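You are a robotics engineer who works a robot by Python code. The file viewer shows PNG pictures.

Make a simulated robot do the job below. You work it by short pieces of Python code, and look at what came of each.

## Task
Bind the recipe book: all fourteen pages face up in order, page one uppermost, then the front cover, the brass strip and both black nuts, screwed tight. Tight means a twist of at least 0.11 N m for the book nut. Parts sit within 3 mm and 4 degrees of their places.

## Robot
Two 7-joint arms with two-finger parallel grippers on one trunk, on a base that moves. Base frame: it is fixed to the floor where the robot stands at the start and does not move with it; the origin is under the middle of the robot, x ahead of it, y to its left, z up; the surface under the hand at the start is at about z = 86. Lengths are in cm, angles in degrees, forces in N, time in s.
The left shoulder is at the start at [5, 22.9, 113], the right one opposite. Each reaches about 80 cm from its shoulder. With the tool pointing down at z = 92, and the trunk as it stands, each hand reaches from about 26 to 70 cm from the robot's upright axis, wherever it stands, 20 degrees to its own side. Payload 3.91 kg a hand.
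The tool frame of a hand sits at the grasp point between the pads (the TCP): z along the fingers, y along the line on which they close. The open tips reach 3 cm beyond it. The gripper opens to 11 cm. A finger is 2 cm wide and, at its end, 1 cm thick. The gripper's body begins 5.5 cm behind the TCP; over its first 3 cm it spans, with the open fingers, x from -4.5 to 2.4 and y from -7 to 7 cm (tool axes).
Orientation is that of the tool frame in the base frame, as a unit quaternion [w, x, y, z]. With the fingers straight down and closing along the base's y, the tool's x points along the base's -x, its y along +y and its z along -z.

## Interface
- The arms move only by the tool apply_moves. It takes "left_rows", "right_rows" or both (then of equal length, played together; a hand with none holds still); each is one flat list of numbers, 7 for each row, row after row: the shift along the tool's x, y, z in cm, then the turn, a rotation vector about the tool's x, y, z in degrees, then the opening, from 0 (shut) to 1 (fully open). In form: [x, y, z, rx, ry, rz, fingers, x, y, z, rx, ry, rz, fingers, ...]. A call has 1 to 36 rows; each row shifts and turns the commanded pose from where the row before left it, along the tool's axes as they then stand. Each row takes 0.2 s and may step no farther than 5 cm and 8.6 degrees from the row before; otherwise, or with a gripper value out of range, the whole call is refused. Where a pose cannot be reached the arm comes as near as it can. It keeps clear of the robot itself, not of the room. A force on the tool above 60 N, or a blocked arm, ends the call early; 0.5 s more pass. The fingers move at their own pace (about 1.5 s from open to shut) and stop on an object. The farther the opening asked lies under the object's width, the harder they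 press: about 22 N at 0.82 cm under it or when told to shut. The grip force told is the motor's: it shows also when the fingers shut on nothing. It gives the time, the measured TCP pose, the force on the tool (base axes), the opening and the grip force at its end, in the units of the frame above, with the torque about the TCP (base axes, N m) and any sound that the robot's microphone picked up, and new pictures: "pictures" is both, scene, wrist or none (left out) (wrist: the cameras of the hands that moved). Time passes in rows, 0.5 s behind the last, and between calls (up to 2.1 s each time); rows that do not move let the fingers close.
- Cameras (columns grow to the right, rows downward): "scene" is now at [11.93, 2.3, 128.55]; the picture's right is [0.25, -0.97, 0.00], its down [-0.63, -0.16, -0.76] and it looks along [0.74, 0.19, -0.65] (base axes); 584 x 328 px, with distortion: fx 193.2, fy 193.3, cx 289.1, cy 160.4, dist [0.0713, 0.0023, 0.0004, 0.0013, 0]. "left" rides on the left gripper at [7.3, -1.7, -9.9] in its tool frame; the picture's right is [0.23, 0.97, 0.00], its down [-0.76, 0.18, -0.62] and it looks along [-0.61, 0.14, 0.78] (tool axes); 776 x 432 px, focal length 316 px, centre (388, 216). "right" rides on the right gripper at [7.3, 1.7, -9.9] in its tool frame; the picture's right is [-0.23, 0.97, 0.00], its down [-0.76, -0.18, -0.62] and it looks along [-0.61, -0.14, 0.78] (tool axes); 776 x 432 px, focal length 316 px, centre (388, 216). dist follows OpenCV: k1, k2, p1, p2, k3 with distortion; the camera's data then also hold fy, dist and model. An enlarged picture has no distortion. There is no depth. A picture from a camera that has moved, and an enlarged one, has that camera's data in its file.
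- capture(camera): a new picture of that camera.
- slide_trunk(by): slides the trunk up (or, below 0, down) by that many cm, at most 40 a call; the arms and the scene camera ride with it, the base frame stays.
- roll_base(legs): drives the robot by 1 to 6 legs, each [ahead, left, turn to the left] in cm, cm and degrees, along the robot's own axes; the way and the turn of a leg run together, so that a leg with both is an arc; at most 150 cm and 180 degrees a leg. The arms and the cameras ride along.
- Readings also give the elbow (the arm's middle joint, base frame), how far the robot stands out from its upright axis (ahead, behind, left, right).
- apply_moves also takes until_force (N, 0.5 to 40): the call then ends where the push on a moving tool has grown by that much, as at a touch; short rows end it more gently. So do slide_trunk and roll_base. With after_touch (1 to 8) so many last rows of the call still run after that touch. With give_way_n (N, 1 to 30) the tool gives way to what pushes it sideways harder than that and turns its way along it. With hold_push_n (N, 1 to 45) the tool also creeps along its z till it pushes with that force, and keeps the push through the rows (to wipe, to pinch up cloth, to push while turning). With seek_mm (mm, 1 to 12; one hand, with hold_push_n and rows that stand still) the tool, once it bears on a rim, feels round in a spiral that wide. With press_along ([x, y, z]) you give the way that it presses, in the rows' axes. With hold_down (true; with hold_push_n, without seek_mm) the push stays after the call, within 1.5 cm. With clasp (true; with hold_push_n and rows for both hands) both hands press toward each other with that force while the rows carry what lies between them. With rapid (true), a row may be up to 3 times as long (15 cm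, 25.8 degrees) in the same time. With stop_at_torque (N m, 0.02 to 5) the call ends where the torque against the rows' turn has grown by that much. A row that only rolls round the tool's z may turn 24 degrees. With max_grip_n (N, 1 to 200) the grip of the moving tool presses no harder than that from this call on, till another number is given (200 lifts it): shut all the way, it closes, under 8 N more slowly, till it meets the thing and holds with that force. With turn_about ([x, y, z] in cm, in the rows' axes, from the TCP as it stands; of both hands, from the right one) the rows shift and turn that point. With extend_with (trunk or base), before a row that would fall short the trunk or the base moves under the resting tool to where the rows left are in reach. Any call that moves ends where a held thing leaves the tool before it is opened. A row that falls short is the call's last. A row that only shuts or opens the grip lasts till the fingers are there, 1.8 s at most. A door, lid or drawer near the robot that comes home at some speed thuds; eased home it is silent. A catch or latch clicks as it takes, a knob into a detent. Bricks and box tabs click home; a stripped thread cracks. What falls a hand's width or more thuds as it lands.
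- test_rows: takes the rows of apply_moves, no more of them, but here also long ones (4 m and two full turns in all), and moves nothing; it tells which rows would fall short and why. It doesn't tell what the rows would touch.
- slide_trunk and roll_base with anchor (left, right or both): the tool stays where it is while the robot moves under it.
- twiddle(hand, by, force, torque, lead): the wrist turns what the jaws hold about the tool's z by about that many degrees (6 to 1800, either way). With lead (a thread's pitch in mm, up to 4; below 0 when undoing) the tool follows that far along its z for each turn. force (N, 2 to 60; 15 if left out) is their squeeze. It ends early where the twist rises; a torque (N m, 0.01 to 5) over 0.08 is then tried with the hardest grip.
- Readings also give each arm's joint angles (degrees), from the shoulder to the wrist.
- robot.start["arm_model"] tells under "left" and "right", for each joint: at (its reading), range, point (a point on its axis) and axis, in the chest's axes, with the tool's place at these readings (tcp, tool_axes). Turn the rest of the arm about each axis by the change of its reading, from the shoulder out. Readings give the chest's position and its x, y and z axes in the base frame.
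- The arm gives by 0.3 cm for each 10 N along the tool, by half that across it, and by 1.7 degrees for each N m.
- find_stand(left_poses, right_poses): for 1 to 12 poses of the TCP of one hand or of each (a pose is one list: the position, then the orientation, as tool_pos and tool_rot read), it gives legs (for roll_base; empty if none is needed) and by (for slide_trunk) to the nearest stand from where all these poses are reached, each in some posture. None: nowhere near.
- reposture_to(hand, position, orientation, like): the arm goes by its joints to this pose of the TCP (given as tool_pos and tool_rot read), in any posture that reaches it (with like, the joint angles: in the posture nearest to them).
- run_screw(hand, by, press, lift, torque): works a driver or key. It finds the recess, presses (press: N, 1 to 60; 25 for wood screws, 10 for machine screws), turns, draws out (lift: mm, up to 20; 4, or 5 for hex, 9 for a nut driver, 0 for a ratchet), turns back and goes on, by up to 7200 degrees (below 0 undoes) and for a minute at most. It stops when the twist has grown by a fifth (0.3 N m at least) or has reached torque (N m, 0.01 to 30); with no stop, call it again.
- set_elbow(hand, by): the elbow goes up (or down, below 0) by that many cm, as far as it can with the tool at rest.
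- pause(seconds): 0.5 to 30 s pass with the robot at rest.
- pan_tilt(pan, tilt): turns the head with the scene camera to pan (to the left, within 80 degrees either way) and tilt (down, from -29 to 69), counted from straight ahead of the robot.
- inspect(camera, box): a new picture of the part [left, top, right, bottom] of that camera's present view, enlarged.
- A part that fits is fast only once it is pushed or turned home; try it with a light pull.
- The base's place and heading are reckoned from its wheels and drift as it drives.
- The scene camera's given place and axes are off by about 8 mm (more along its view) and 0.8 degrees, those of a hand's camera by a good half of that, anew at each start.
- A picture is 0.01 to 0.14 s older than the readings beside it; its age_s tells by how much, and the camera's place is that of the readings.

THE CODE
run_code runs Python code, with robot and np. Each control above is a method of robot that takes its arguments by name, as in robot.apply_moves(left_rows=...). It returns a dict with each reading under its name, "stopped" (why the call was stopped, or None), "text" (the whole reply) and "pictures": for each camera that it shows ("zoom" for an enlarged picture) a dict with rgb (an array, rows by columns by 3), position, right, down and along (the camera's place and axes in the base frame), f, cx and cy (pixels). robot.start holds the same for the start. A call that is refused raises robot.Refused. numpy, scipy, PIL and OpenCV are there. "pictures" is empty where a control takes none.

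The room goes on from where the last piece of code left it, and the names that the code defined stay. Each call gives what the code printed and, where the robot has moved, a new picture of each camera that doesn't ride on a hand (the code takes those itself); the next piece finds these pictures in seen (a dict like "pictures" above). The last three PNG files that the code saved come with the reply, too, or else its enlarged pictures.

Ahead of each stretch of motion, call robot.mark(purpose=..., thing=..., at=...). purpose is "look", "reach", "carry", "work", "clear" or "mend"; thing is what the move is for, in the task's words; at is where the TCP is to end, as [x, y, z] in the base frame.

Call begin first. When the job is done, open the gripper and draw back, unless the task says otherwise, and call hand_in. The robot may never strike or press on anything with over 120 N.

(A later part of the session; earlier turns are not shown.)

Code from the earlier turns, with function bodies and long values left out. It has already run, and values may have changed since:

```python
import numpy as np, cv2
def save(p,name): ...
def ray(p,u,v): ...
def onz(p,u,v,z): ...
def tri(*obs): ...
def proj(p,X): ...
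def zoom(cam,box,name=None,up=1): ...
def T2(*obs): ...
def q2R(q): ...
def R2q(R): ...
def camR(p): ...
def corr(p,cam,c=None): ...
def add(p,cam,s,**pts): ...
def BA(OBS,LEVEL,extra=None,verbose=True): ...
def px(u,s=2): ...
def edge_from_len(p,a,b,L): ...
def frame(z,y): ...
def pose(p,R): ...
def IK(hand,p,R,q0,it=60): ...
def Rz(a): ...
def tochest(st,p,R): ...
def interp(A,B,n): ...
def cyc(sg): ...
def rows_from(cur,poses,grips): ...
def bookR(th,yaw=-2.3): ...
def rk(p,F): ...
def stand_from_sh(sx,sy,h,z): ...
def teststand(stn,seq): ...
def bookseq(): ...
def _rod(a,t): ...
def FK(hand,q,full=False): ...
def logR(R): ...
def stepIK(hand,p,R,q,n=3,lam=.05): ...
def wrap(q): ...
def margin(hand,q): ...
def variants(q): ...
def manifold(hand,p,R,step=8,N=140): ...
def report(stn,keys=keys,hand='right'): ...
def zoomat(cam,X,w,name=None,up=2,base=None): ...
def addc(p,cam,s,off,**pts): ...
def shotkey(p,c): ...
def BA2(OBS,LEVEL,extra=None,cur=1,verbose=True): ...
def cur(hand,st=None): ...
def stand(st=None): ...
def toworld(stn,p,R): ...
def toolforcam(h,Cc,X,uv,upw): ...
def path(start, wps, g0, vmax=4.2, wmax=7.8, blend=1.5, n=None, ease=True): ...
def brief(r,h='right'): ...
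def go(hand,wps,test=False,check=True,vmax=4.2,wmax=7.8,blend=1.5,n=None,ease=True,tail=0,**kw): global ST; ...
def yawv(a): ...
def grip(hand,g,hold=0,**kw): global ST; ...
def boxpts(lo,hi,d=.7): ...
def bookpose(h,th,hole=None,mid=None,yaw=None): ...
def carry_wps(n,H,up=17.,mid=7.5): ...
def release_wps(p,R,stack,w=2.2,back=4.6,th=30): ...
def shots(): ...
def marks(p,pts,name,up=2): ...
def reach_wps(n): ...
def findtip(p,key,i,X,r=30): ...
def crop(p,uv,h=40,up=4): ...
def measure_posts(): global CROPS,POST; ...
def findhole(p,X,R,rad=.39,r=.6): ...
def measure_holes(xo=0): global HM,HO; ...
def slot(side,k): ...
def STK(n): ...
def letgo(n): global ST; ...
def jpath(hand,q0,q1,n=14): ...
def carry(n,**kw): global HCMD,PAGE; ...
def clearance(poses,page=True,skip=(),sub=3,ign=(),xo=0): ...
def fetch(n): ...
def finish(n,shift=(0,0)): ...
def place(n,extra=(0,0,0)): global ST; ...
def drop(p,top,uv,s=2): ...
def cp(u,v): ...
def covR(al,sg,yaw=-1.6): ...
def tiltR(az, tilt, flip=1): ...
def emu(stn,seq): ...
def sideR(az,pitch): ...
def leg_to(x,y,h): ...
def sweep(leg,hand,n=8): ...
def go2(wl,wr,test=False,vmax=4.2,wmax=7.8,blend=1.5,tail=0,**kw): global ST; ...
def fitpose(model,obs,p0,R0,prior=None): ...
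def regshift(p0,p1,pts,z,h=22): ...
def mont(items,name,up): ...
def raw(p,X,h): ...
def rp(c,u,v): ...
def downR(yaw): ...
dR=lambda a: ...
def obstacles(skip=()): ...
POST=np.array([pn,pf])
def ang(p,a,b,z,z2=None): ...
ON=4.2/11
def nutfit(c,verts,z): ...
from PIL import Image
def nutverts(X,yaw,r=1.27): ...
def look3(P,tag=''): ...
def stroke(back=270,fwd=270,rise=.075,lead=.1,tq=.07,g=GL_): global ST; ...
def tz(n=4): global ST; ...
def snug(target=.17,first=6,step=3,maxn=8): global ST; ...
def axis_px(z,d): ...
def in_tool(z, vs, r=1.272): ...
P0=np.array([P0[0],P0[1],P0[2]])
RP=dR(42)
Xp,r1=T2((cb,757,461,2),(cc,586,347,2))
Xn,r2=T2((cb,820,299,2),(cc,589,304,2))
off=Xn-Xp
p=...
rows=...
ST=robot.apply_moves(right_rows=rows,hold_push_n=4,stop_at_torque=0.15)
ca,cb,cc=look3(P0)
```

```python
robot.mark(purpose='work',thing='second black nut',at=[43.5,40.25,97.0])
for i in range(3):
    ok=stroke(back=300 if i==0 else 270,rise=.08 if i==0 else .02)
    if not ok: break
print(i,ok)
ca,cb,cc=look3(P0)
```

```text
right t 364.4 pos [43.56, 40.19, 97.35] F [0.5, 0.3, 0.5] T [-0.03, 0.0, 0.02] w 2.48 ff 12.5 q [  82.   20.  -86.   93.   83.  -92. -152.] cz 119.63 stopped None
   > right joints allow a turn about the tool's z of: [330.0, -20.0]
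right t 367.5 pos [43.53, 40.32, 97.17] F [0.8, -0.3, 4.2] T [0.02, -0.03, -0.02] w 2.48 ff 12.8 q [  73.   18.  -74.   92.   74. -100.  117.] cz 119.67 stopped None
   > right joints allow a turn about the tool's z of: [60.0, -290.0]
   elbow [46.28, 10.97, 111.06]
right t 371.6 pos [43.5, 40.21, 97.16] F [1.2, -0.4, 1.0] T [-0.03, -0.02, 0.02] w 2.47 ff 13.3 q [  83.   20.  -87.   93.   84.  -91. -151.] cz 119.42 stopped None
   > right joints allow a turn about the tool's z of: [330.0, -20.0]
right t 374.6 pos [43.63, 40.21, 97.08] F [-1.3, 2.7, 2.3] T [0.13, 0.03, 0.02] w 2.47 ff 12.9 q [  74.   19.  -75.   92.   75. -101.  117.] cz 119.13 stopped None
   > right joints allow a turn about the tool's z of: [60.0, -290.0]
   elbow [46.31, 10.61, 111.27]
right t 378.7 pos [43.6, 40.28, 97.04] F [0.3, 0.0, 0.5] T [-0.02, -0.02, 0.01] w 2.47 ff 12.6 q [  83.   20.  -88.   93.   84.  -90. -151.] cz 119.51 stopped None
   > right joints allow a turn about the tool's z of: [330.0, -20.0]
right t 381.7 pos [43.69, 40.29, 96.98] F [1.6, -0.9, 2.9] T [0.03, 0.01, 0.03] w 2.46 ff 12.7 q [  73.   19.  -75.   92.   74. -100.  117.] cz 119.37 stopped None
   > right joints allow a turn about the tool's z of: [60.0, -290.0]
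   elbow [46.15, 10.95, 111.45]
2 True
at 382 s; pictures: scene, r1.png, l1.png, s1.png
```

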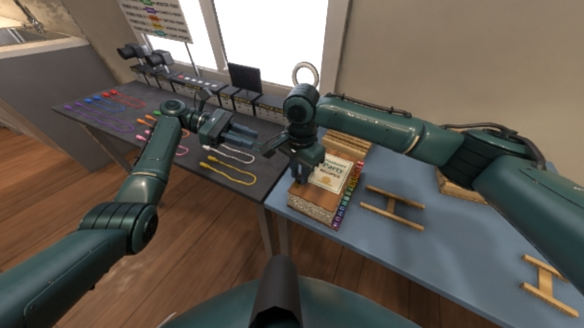

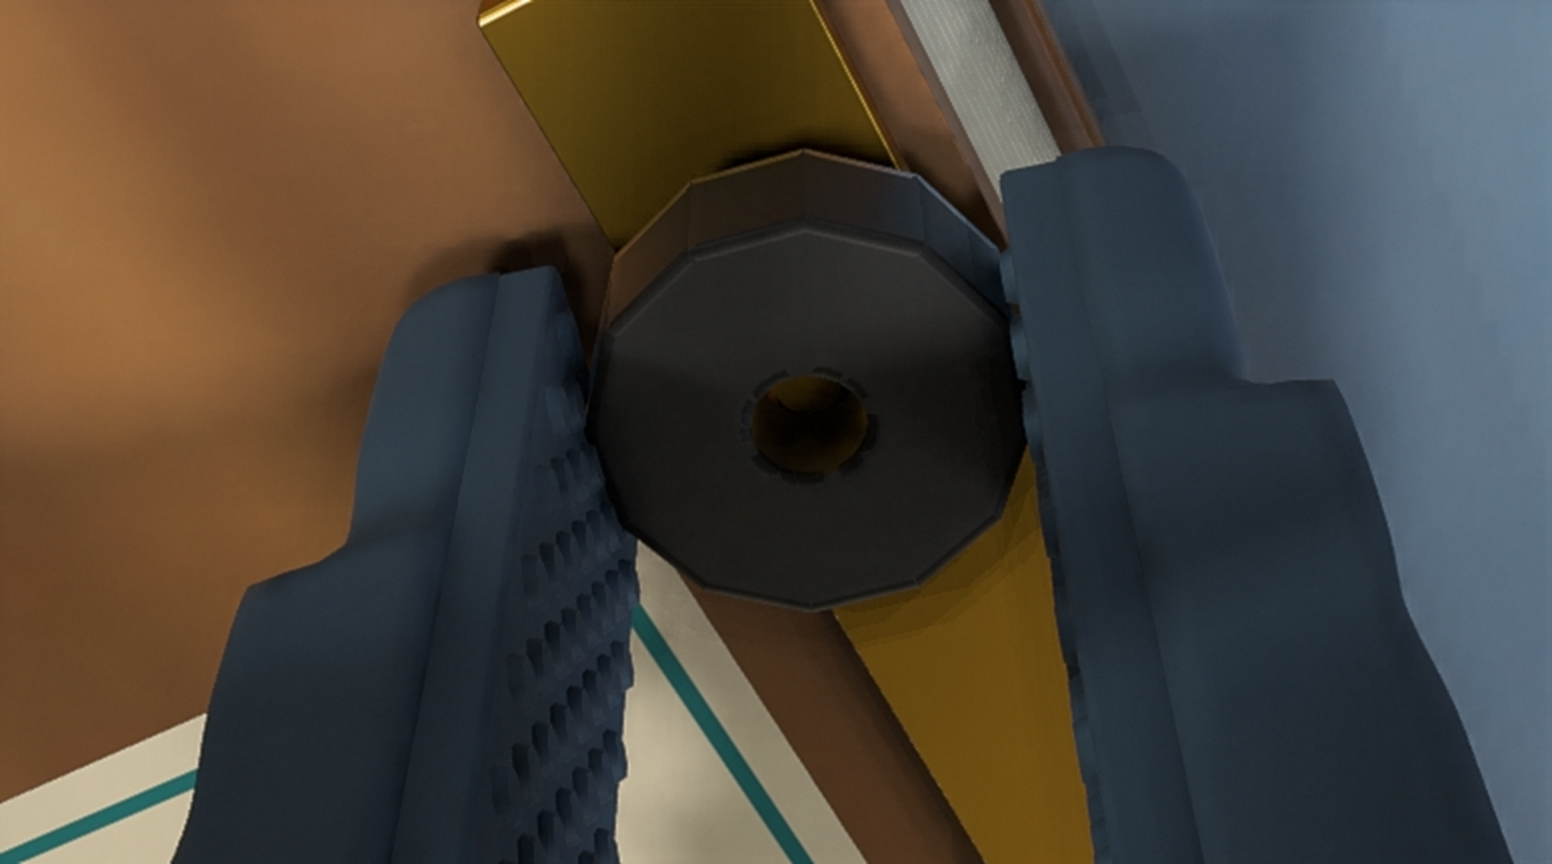

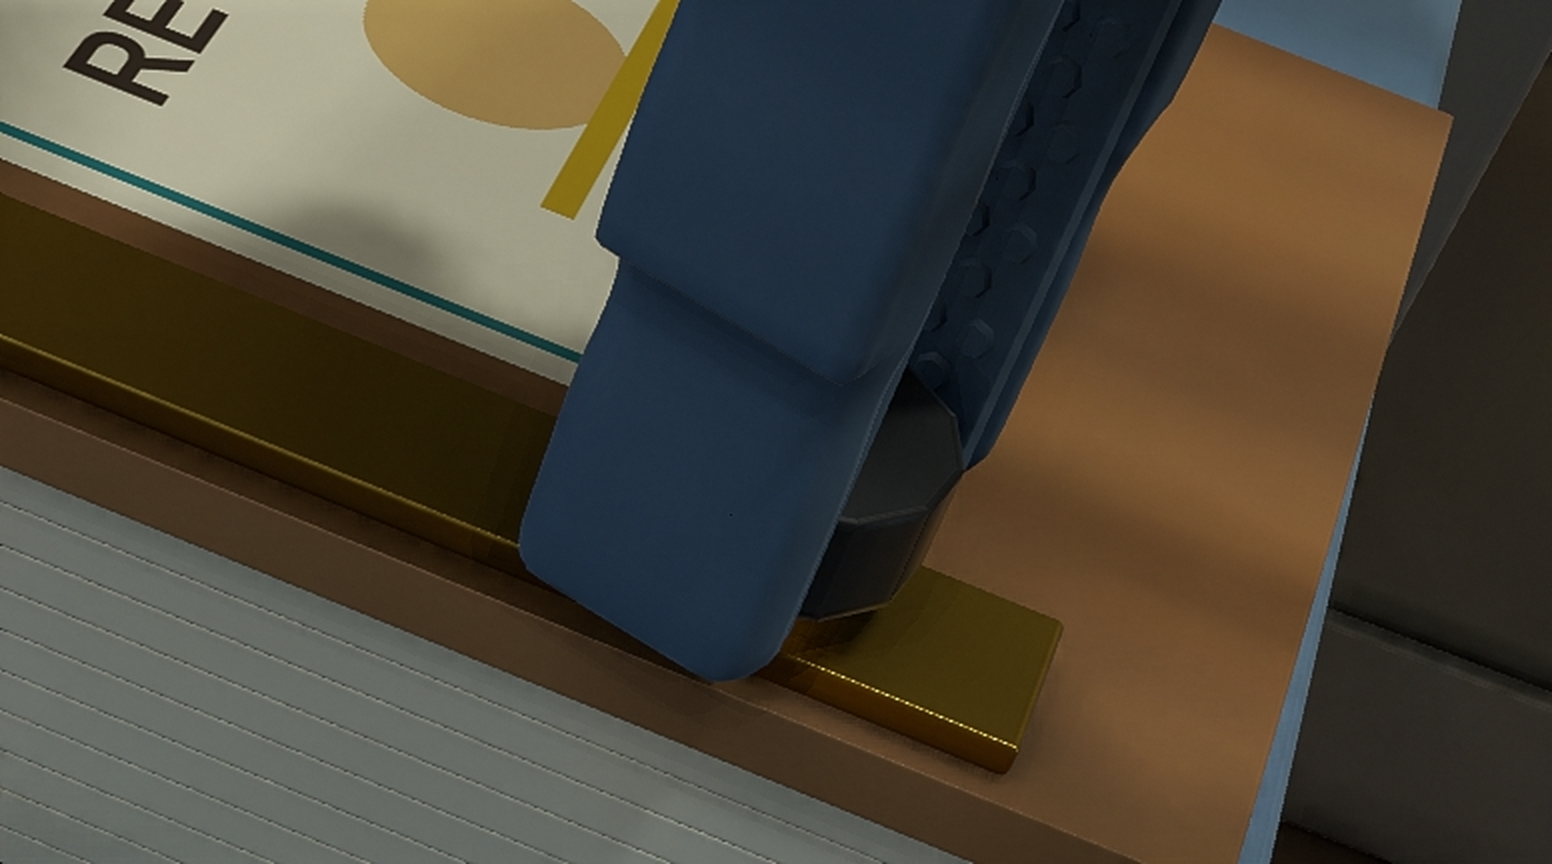

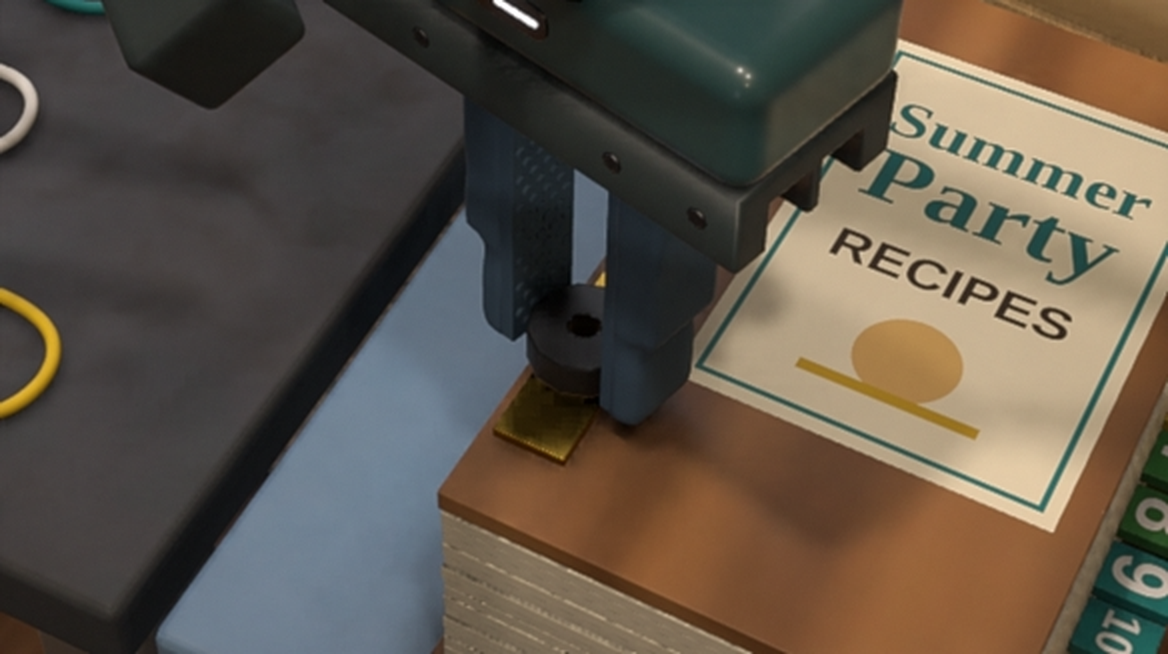

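```python
robot.mark(purpose='work',thing='second black nut',at=[43.55,40.25,96.9])
for i in range(3):
    ok=stroke(back=270,rise=.06)
    if not ok: break
print(i,ok)
ca,cb,cc=look3(P0)
```

```text
right t 385.8 pos [43.48, 40.19, 96.91] F [0.3, 0.1, 0.6] T [0.03, 0.0, -0.02] w 2.46 ff 13.5 q [  84.   20.  -88.   93.   84.  -90. -151.] cz 119.21 stopped None
   > right joints allow a turn about the tool's z of: [330.0, -20.0]
right t 388.8 pos [43.62, 40.3, 96.92] F [1.8, 1.2, 3.0] T [0.01, -0.01, 0.06] w 2.49 ff 12.7 q [  73.   19.  -75.   93.   74. -100.  117.] cz 119.43 stopped None
   > right joints allow a turn about the tool's z of: [60.0, -290.0]
   elbow [46.5, 10.69, 111.25]
right t 392.9 pos [43.51, 40.28, 96.76] F [-3.2, 0.3, 0.1] T [0.0, 0.04, 0.05] w 2.49 ff 11.0 q [  83.   20.  -88.   92.   84.  -90. -152.] cz 119.64 stopped None
   > right joints allow a turn about the tool's z of: [330.0, -20.0]
right t 394.4 pos [43.63, 40.33, 96.75] F [0.4, 0.2, -0.1] T [0.01, -0.01, 0.0] w 2.42 ff 9.9 q [ 81.  20. -85.  92.  82. -92. -76.] cz 119.44 stopped stopped in row 6 (right hand): the torque grew by the amount asked; the commanded pose is now the measured one
   > right joints allow a turn about the tool's z of: [250.0, -90.0]
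   > stopped in row 6 (right hand): the torque grew by the amount asked; the commanded pose is now the measured one
   elbow [47.22, 10.63, 114.86]
1 False
at 394 s; pictures: scene, r1.png, l1.png, s1.png
```

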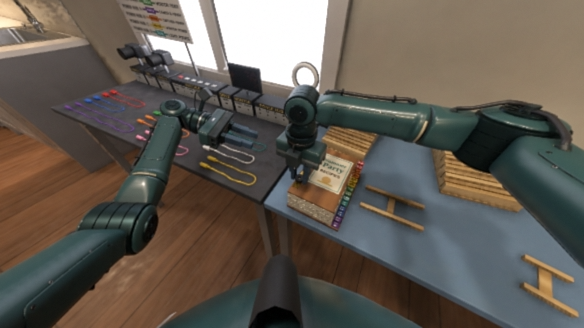

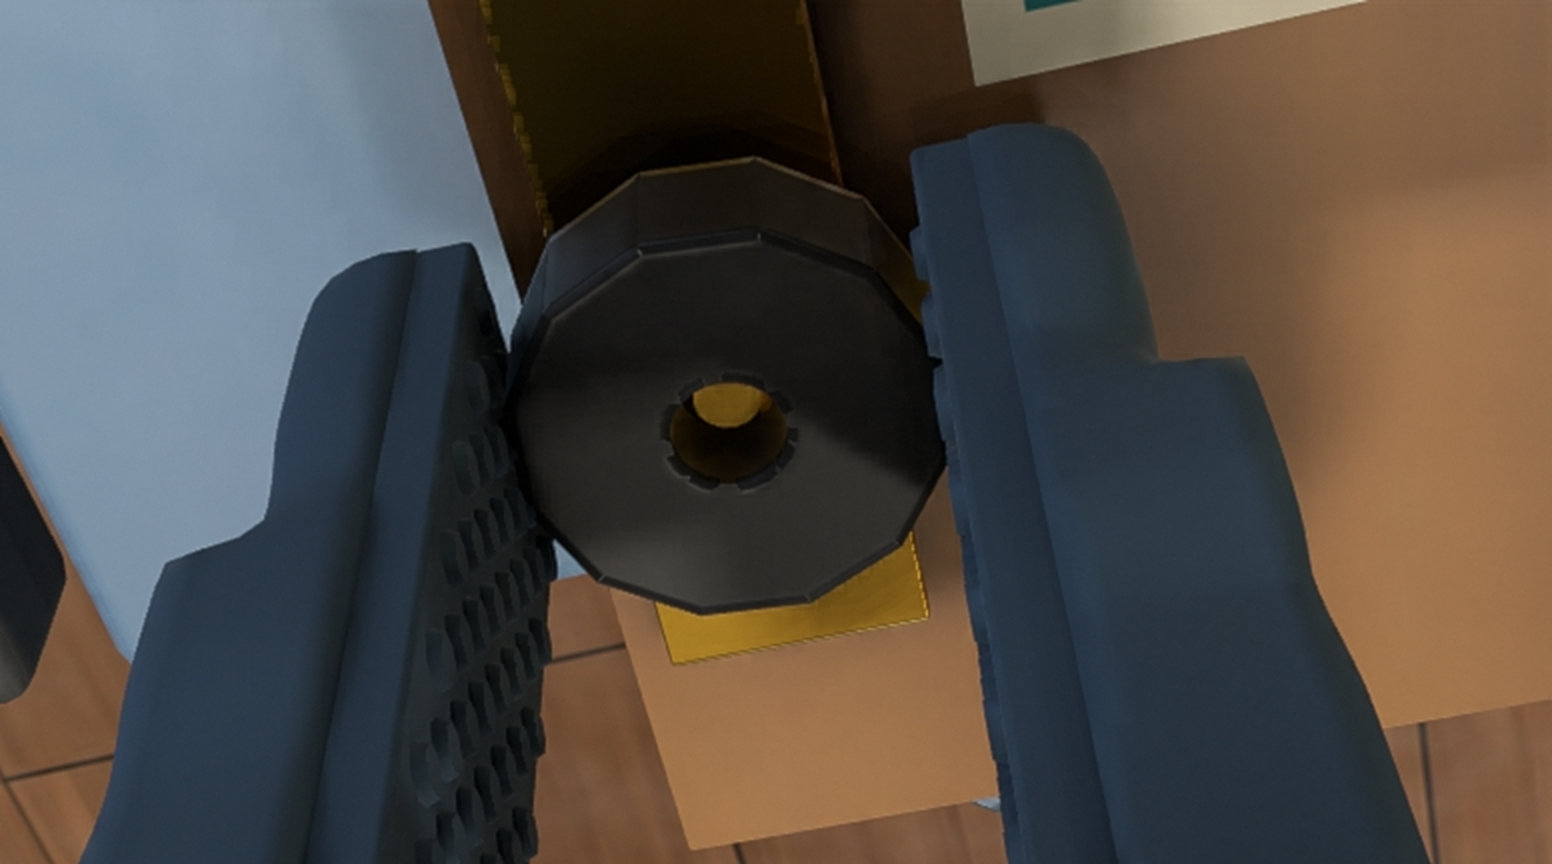

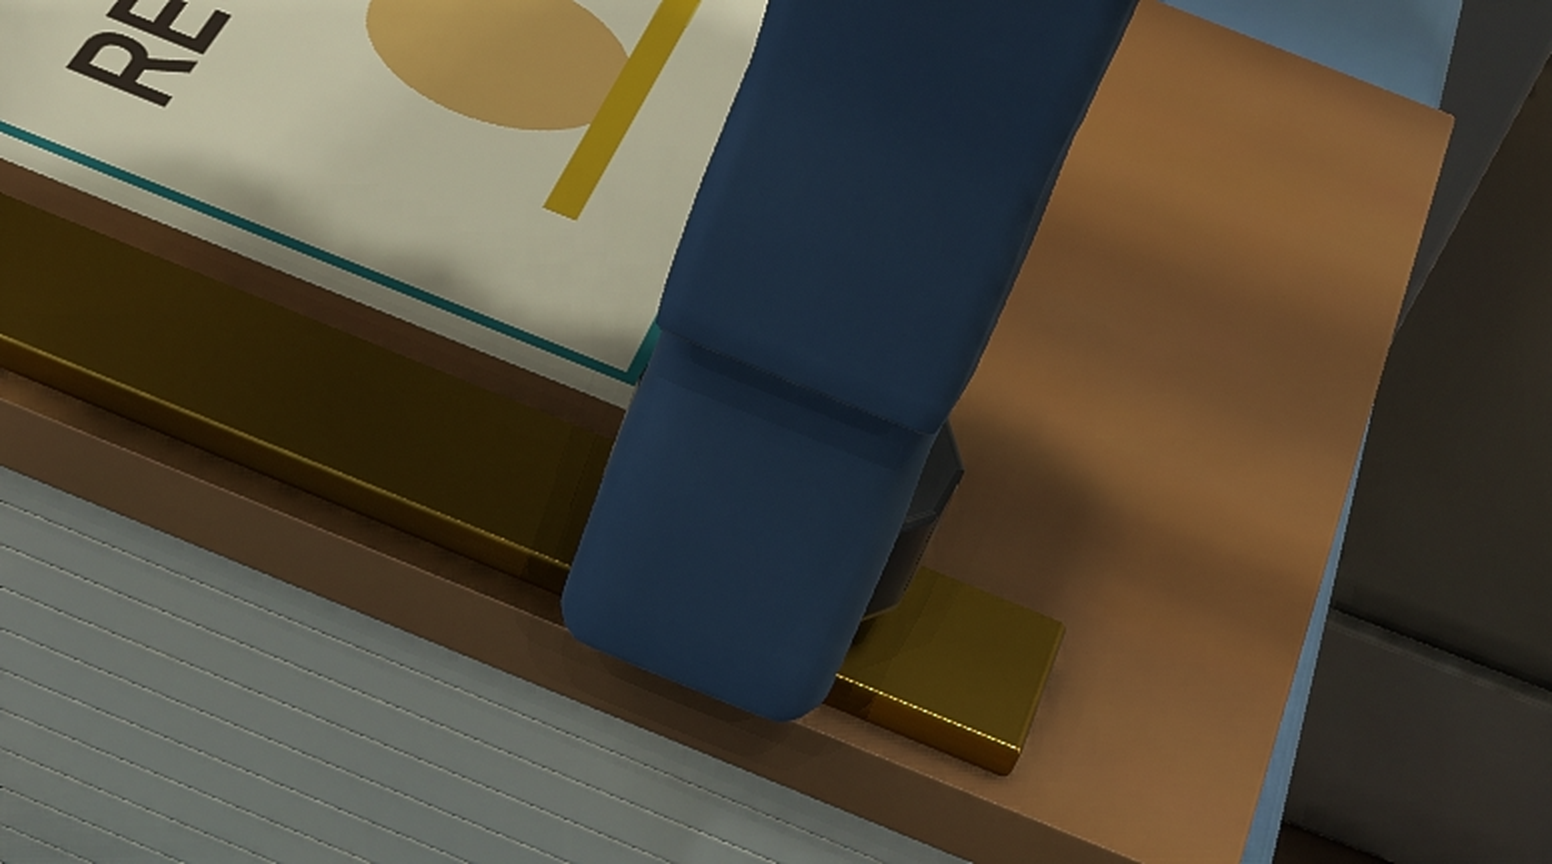

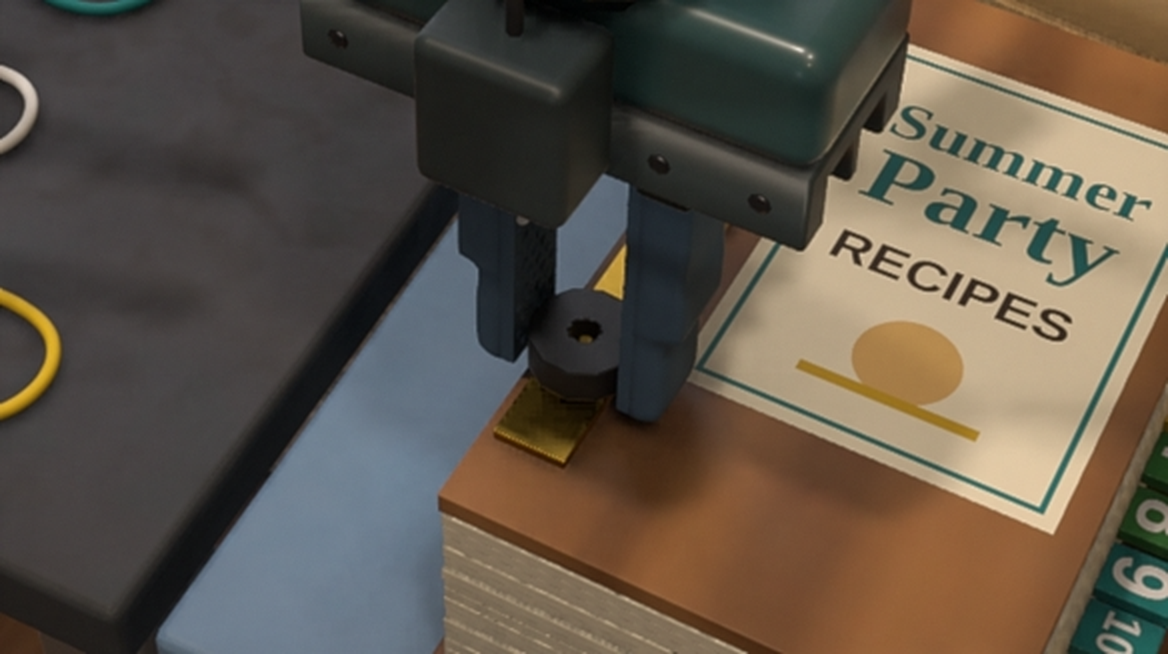

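```python
robot.mark(purpose='work',thing='second black nut',at=[43.6,40.3,96.75])
grip('right',0.)
log=snug(target=.175,first=14,step=5,maxn=8)
t=tz(3); print(t,t.mean(0))
ca,cb,cc=look3(P0)
```

```text
right t 395.0 pos [43.61, 40.32, 96.75] F [2.5, 1.0, -0.2] T [-0.03, 0.04, 0.09] w 2.36 ff 21.4 q [ 81.  20. -85.  93.  82. -92. -76.] cz 119.44 stopped None
   > right joints allow a turn about the tool's z of: [250.0, -90.0]
0 rolled 13.6 T [0.12, -0.09, 0.26] F [0.7, 0.0, 0.6] w 2.42 []
[[ 0.07 -0.06  0.3 ]
 [ 0.06 -0.06  0.27]
 [ 0.07 -0.05  0.3 ]] [ 0.07 -0.06  0.29]
at 397 s; pictures: scene, r1.png, l1.png, s1.png
```

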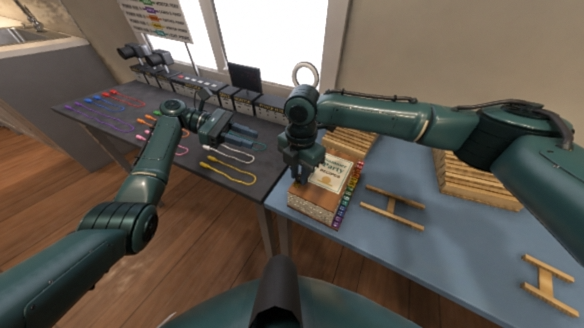

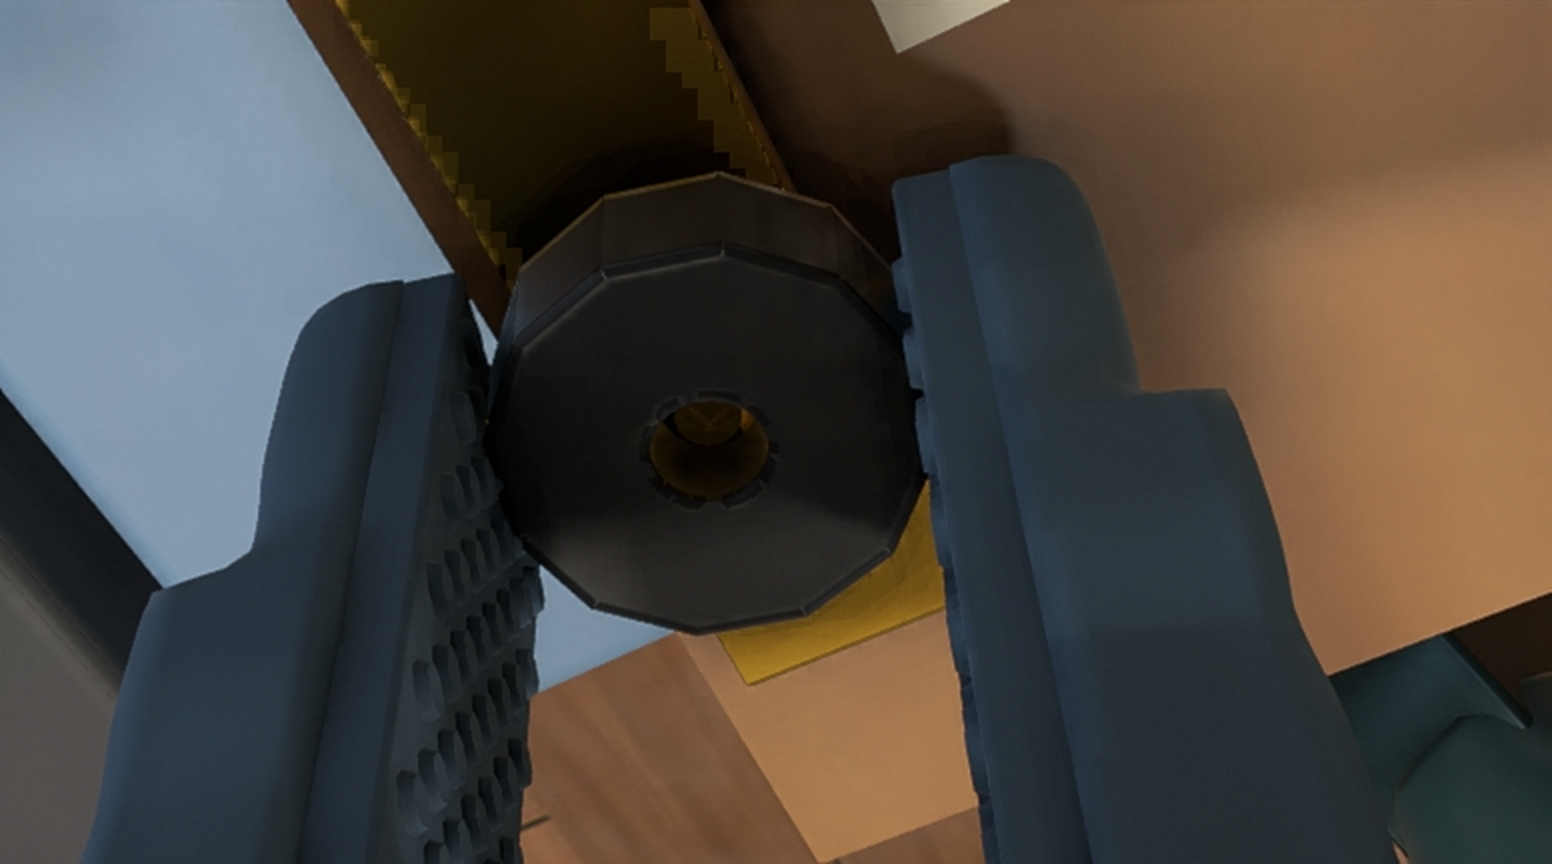

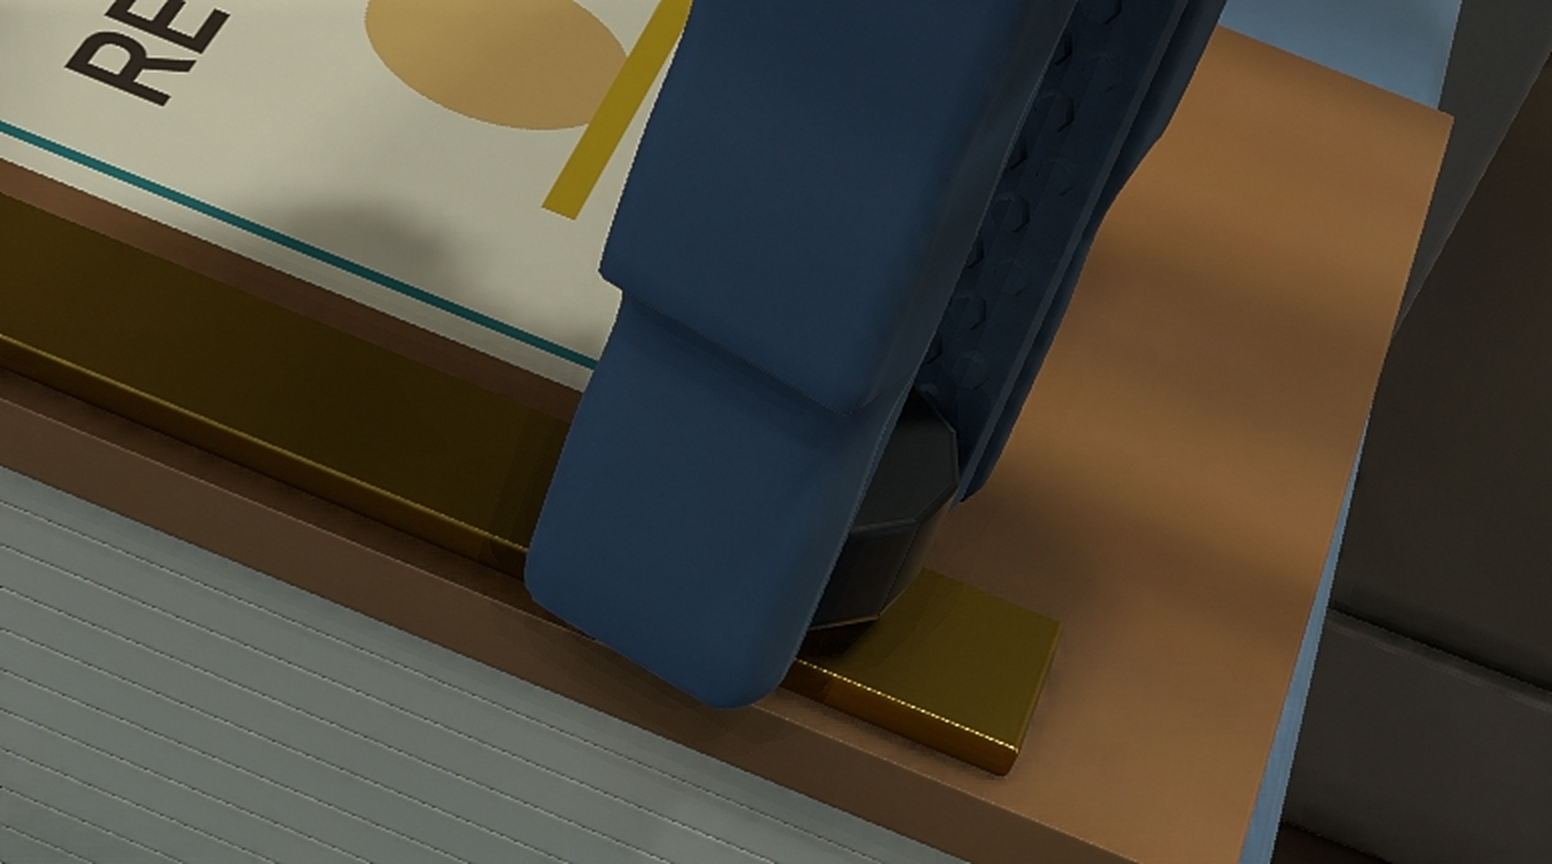

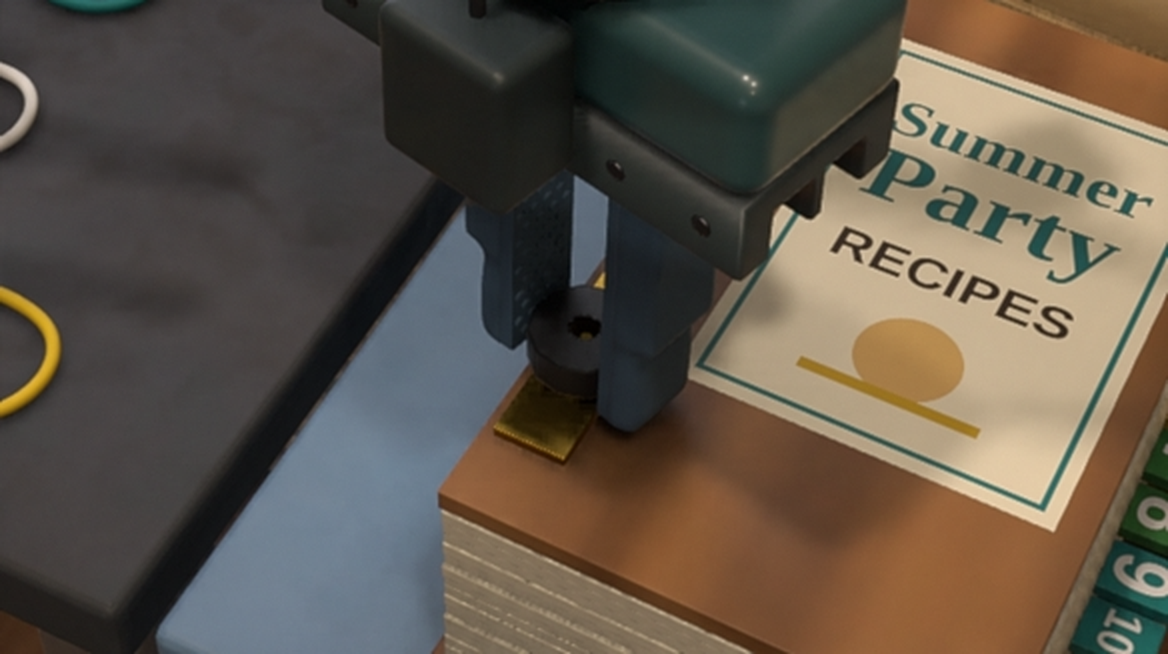

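```python
robot.mark(purpose='clear',thing='second black nut',at=[39.,19.,107.])
grip('right',ON)
p,R=cur('right')
wps=[(p+[0,-.3,5.],R,ON),(np.array([39.,19.,107.]),R,.8)]
ps=go('right',wps,test=True); print(clearance([cur('right')]+ps,page=False))
go('right',wps,tail=1)
Cb=(POST[0]+POST[1])/2
pl=robot.capture(camera='left')['pictures']['left']; f1=zoomat('left',Cb+[0,0,-2],400,'l1.png',base=pl)
ps_=robot.capture(camera='scene')['pictures']['scene']; f2=zoomat('scene',np.array([48,33,91.]),170,'s1.png',base=ps_)
pr=robot.capture(camera='right')['pictures']['right']; Image.fromarray(pr['rgb']).resize((1552,864)).save('r0.png')
```

```text
right t 398.0 pos [43.6, 40.15, 96.62] F [0.0, 0.2, 1.0] T [-0.01, 0.0, -0.01] w 4.22 ff 0.1 q [ 81.  20. -85.  93.  82. -92. -62.] cz 119.39 stopped None
   > right joints allow a turn about the tool's z of: [240.0, -110.0]
8 every row is in reach
{('hand', 'posts'): (0.1, 0.3), ('hand', 'stack'): (1.0, 0.3)}
right t 400.1 pos [38.56, 19.02, 107.24] F [-0.5, 0.8, 0.1] T [0.01, -0.04, 0.02] w 8.81 ff 0.0 q [  87.   58.  -73.  135.  100. -102.  -56.] cz 120.15 stopped None
   > right joints allow a turn about the tool's z of: [230.0, -110.0]
at 400 s; pictures: scene, l1.png, s1.png, r0.png
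```

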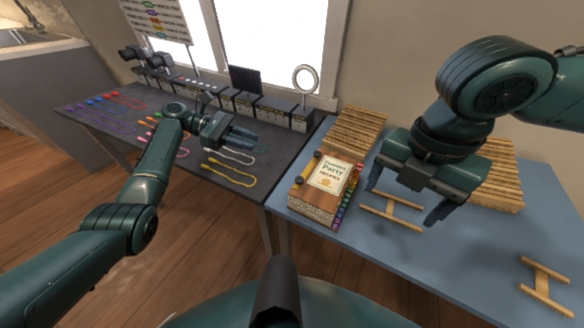

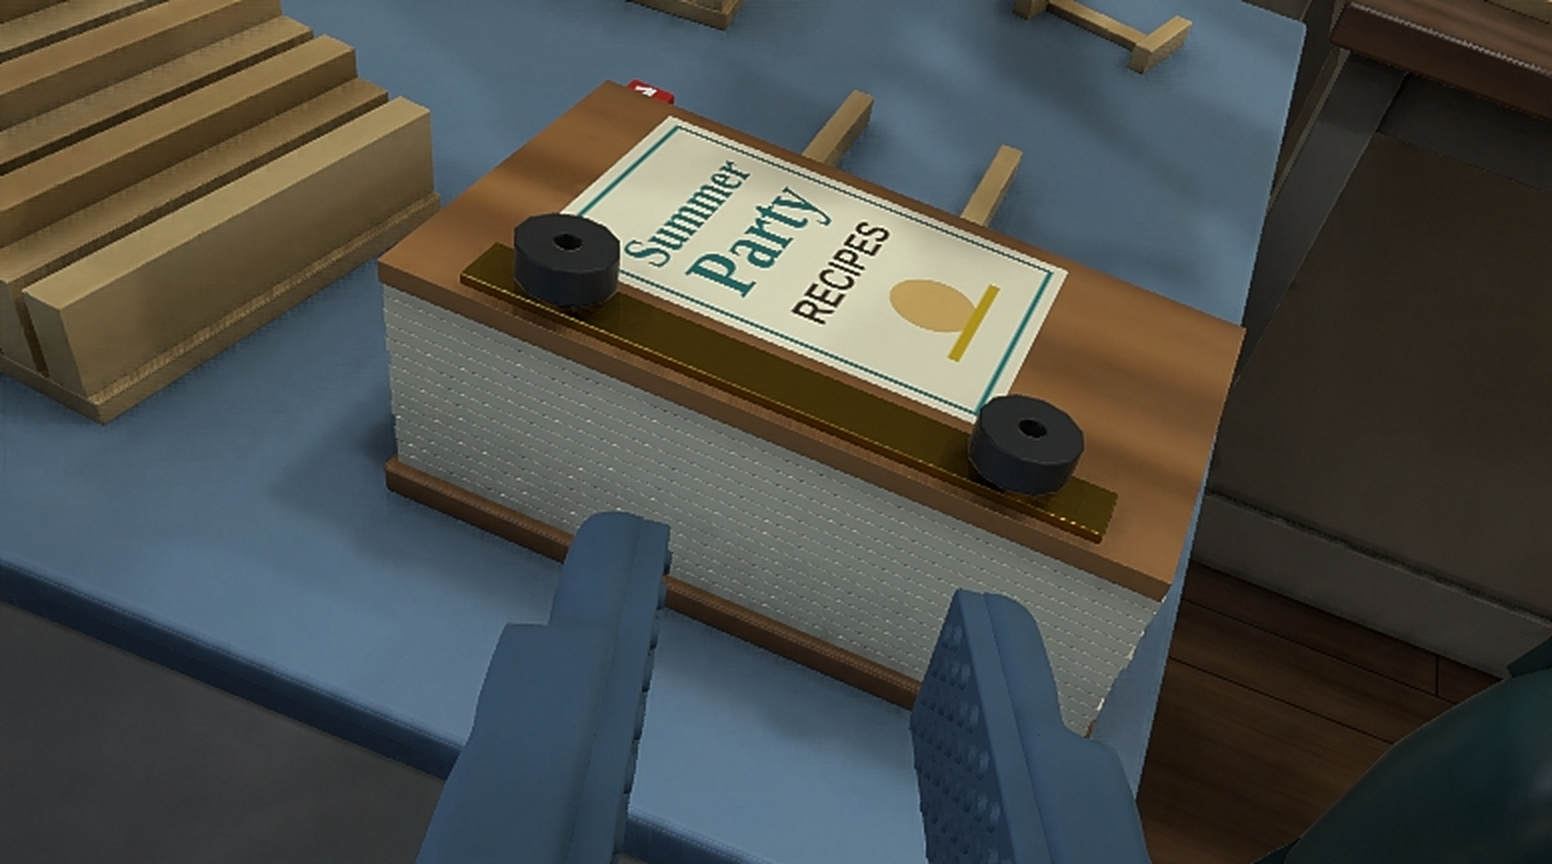

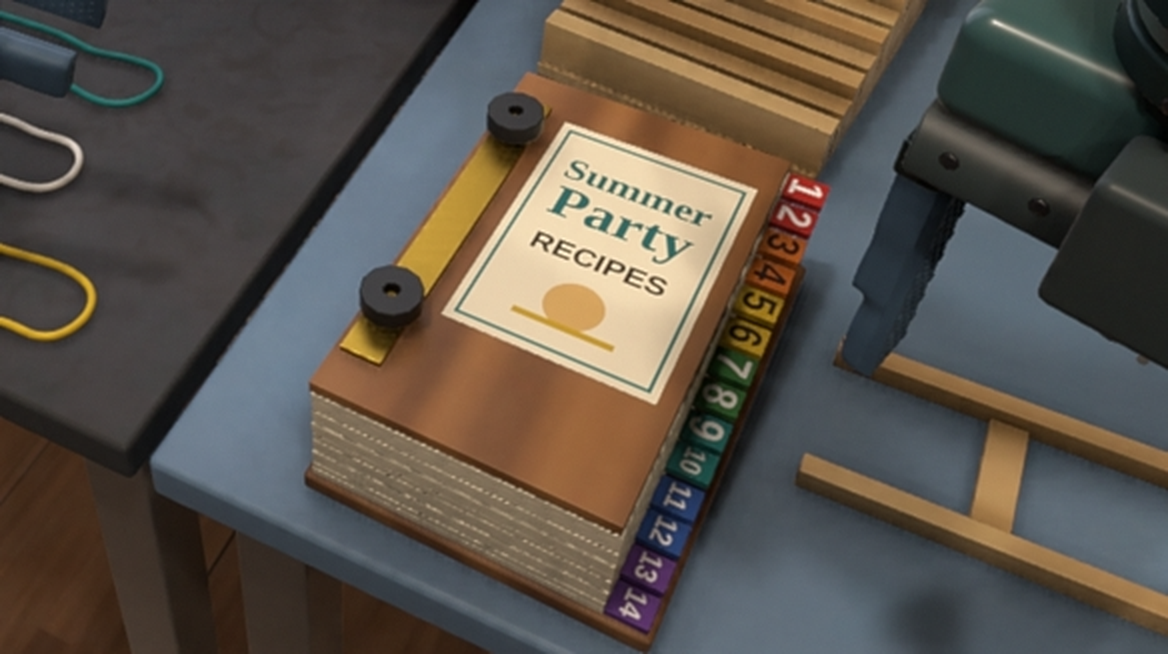

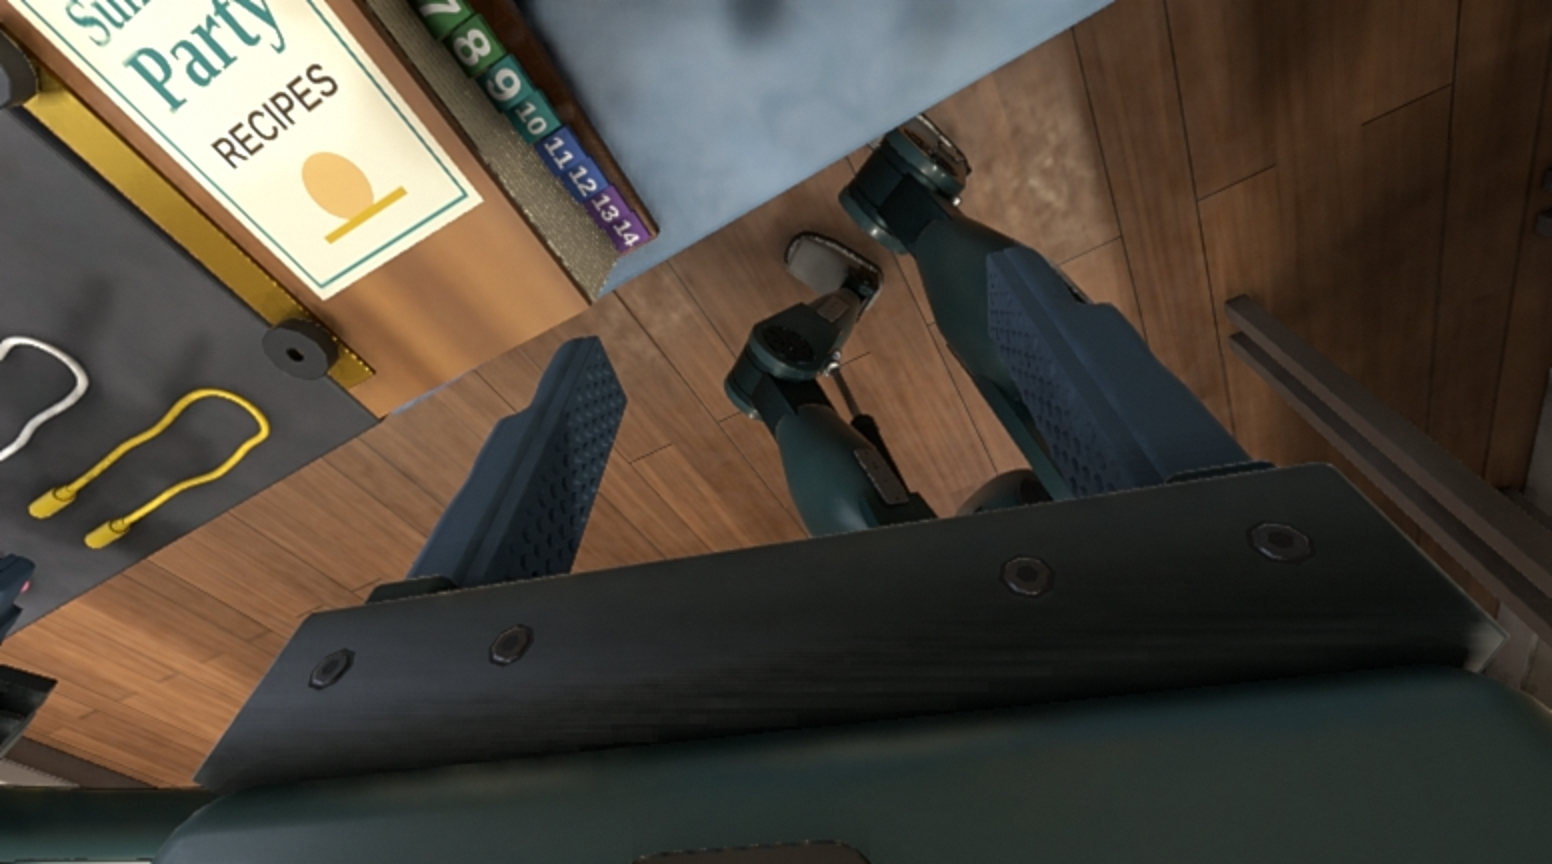

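```python
cl=corr(f1,'left'); cs=corr(f2,'scene')
A,ra=T2((cl,567,242,2),(cs,515,111,2)); B,rb=T2((cl,1033,428,2),(cs,392,290,2))
print('nut tops',A,ra,B,rb,np.linalg.norm(A-B))
S,rs=T2((cl,1102,534,2),(cs,340,347,2)); print('strip corner',S,rs)
g1=zoomat('left',POST[1]+[0,0,-.5],130,'l1.png',base=pl); g2=zoomat('left',POST[0]+[0,0,-.5],130,'l2.png',base=pl)
print(ST['left_gripper_width'],ST['right_gripper_width'],ST['left_tool_pos'],ST['right_tool_pos'])
```

```text
nut tops [55.4  39.61 94.56] [0.01, 0.01] [43.45 40.2  94.57] [0.02, 0.02] 11.97102165454357
strip corner [41.   41.24 93.24] [0.02, 0.02]
3.36 8.81 [44.92, 57.91, 101.34] [38.56, 19.02, 107.24]
at 400 s; pictures: l1.png, l2.png
```

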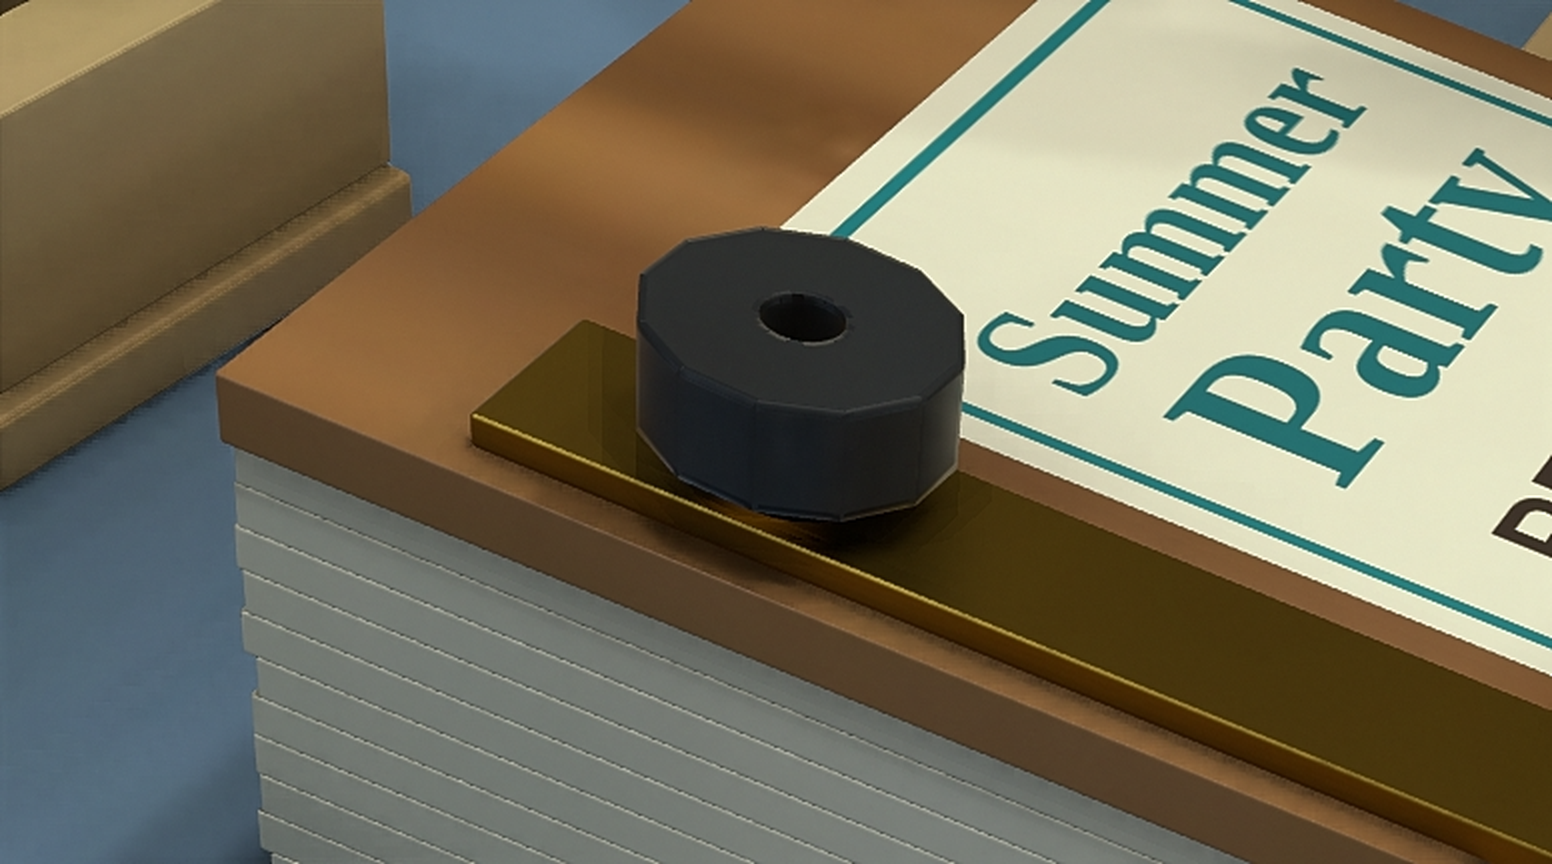

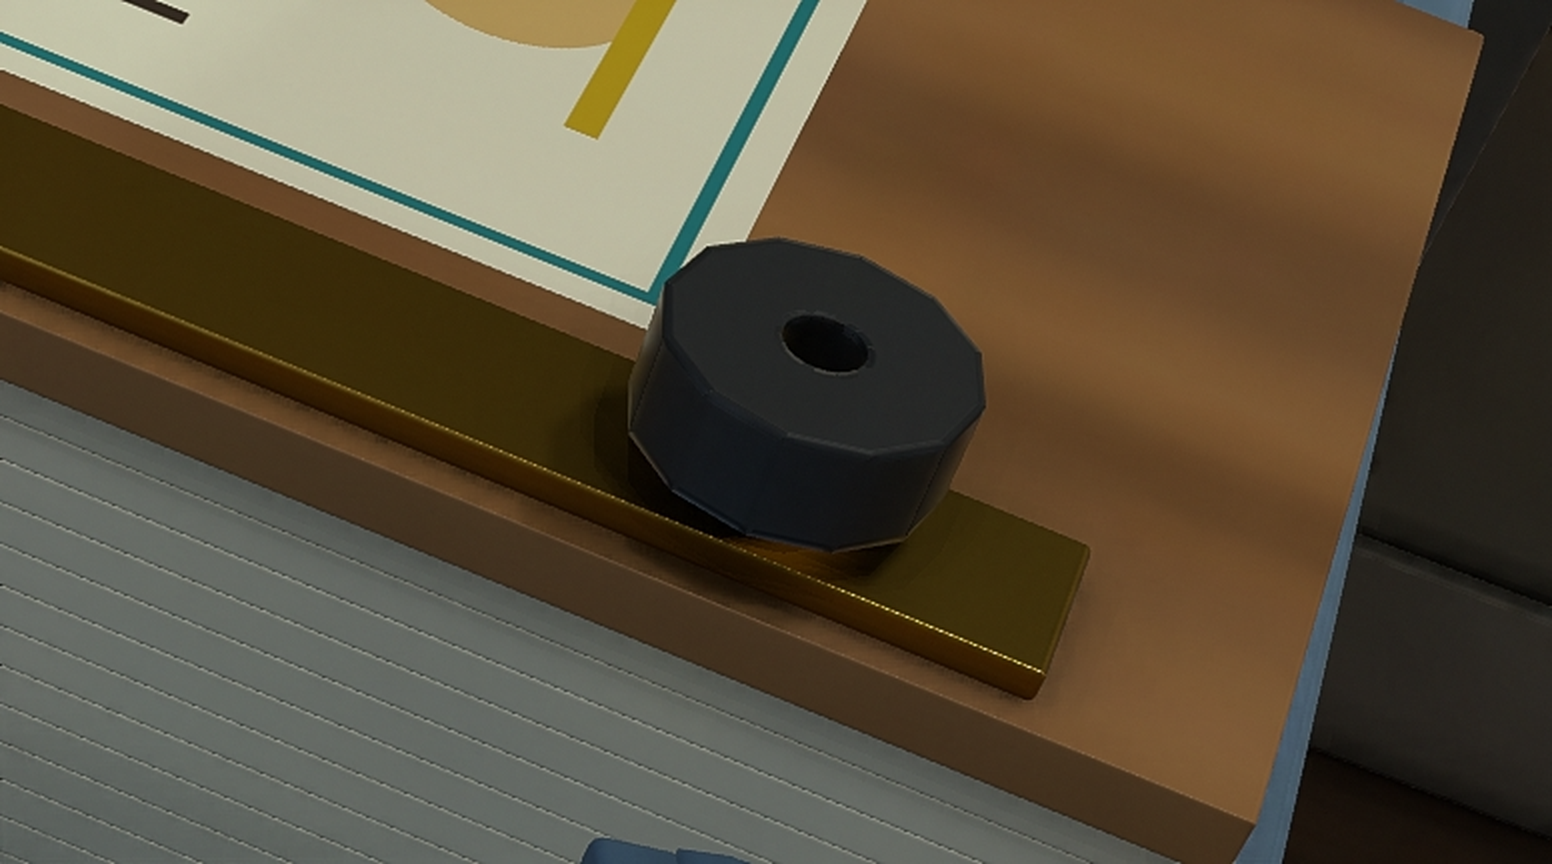

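Request:
hand_in()

```text
Handed in.
```

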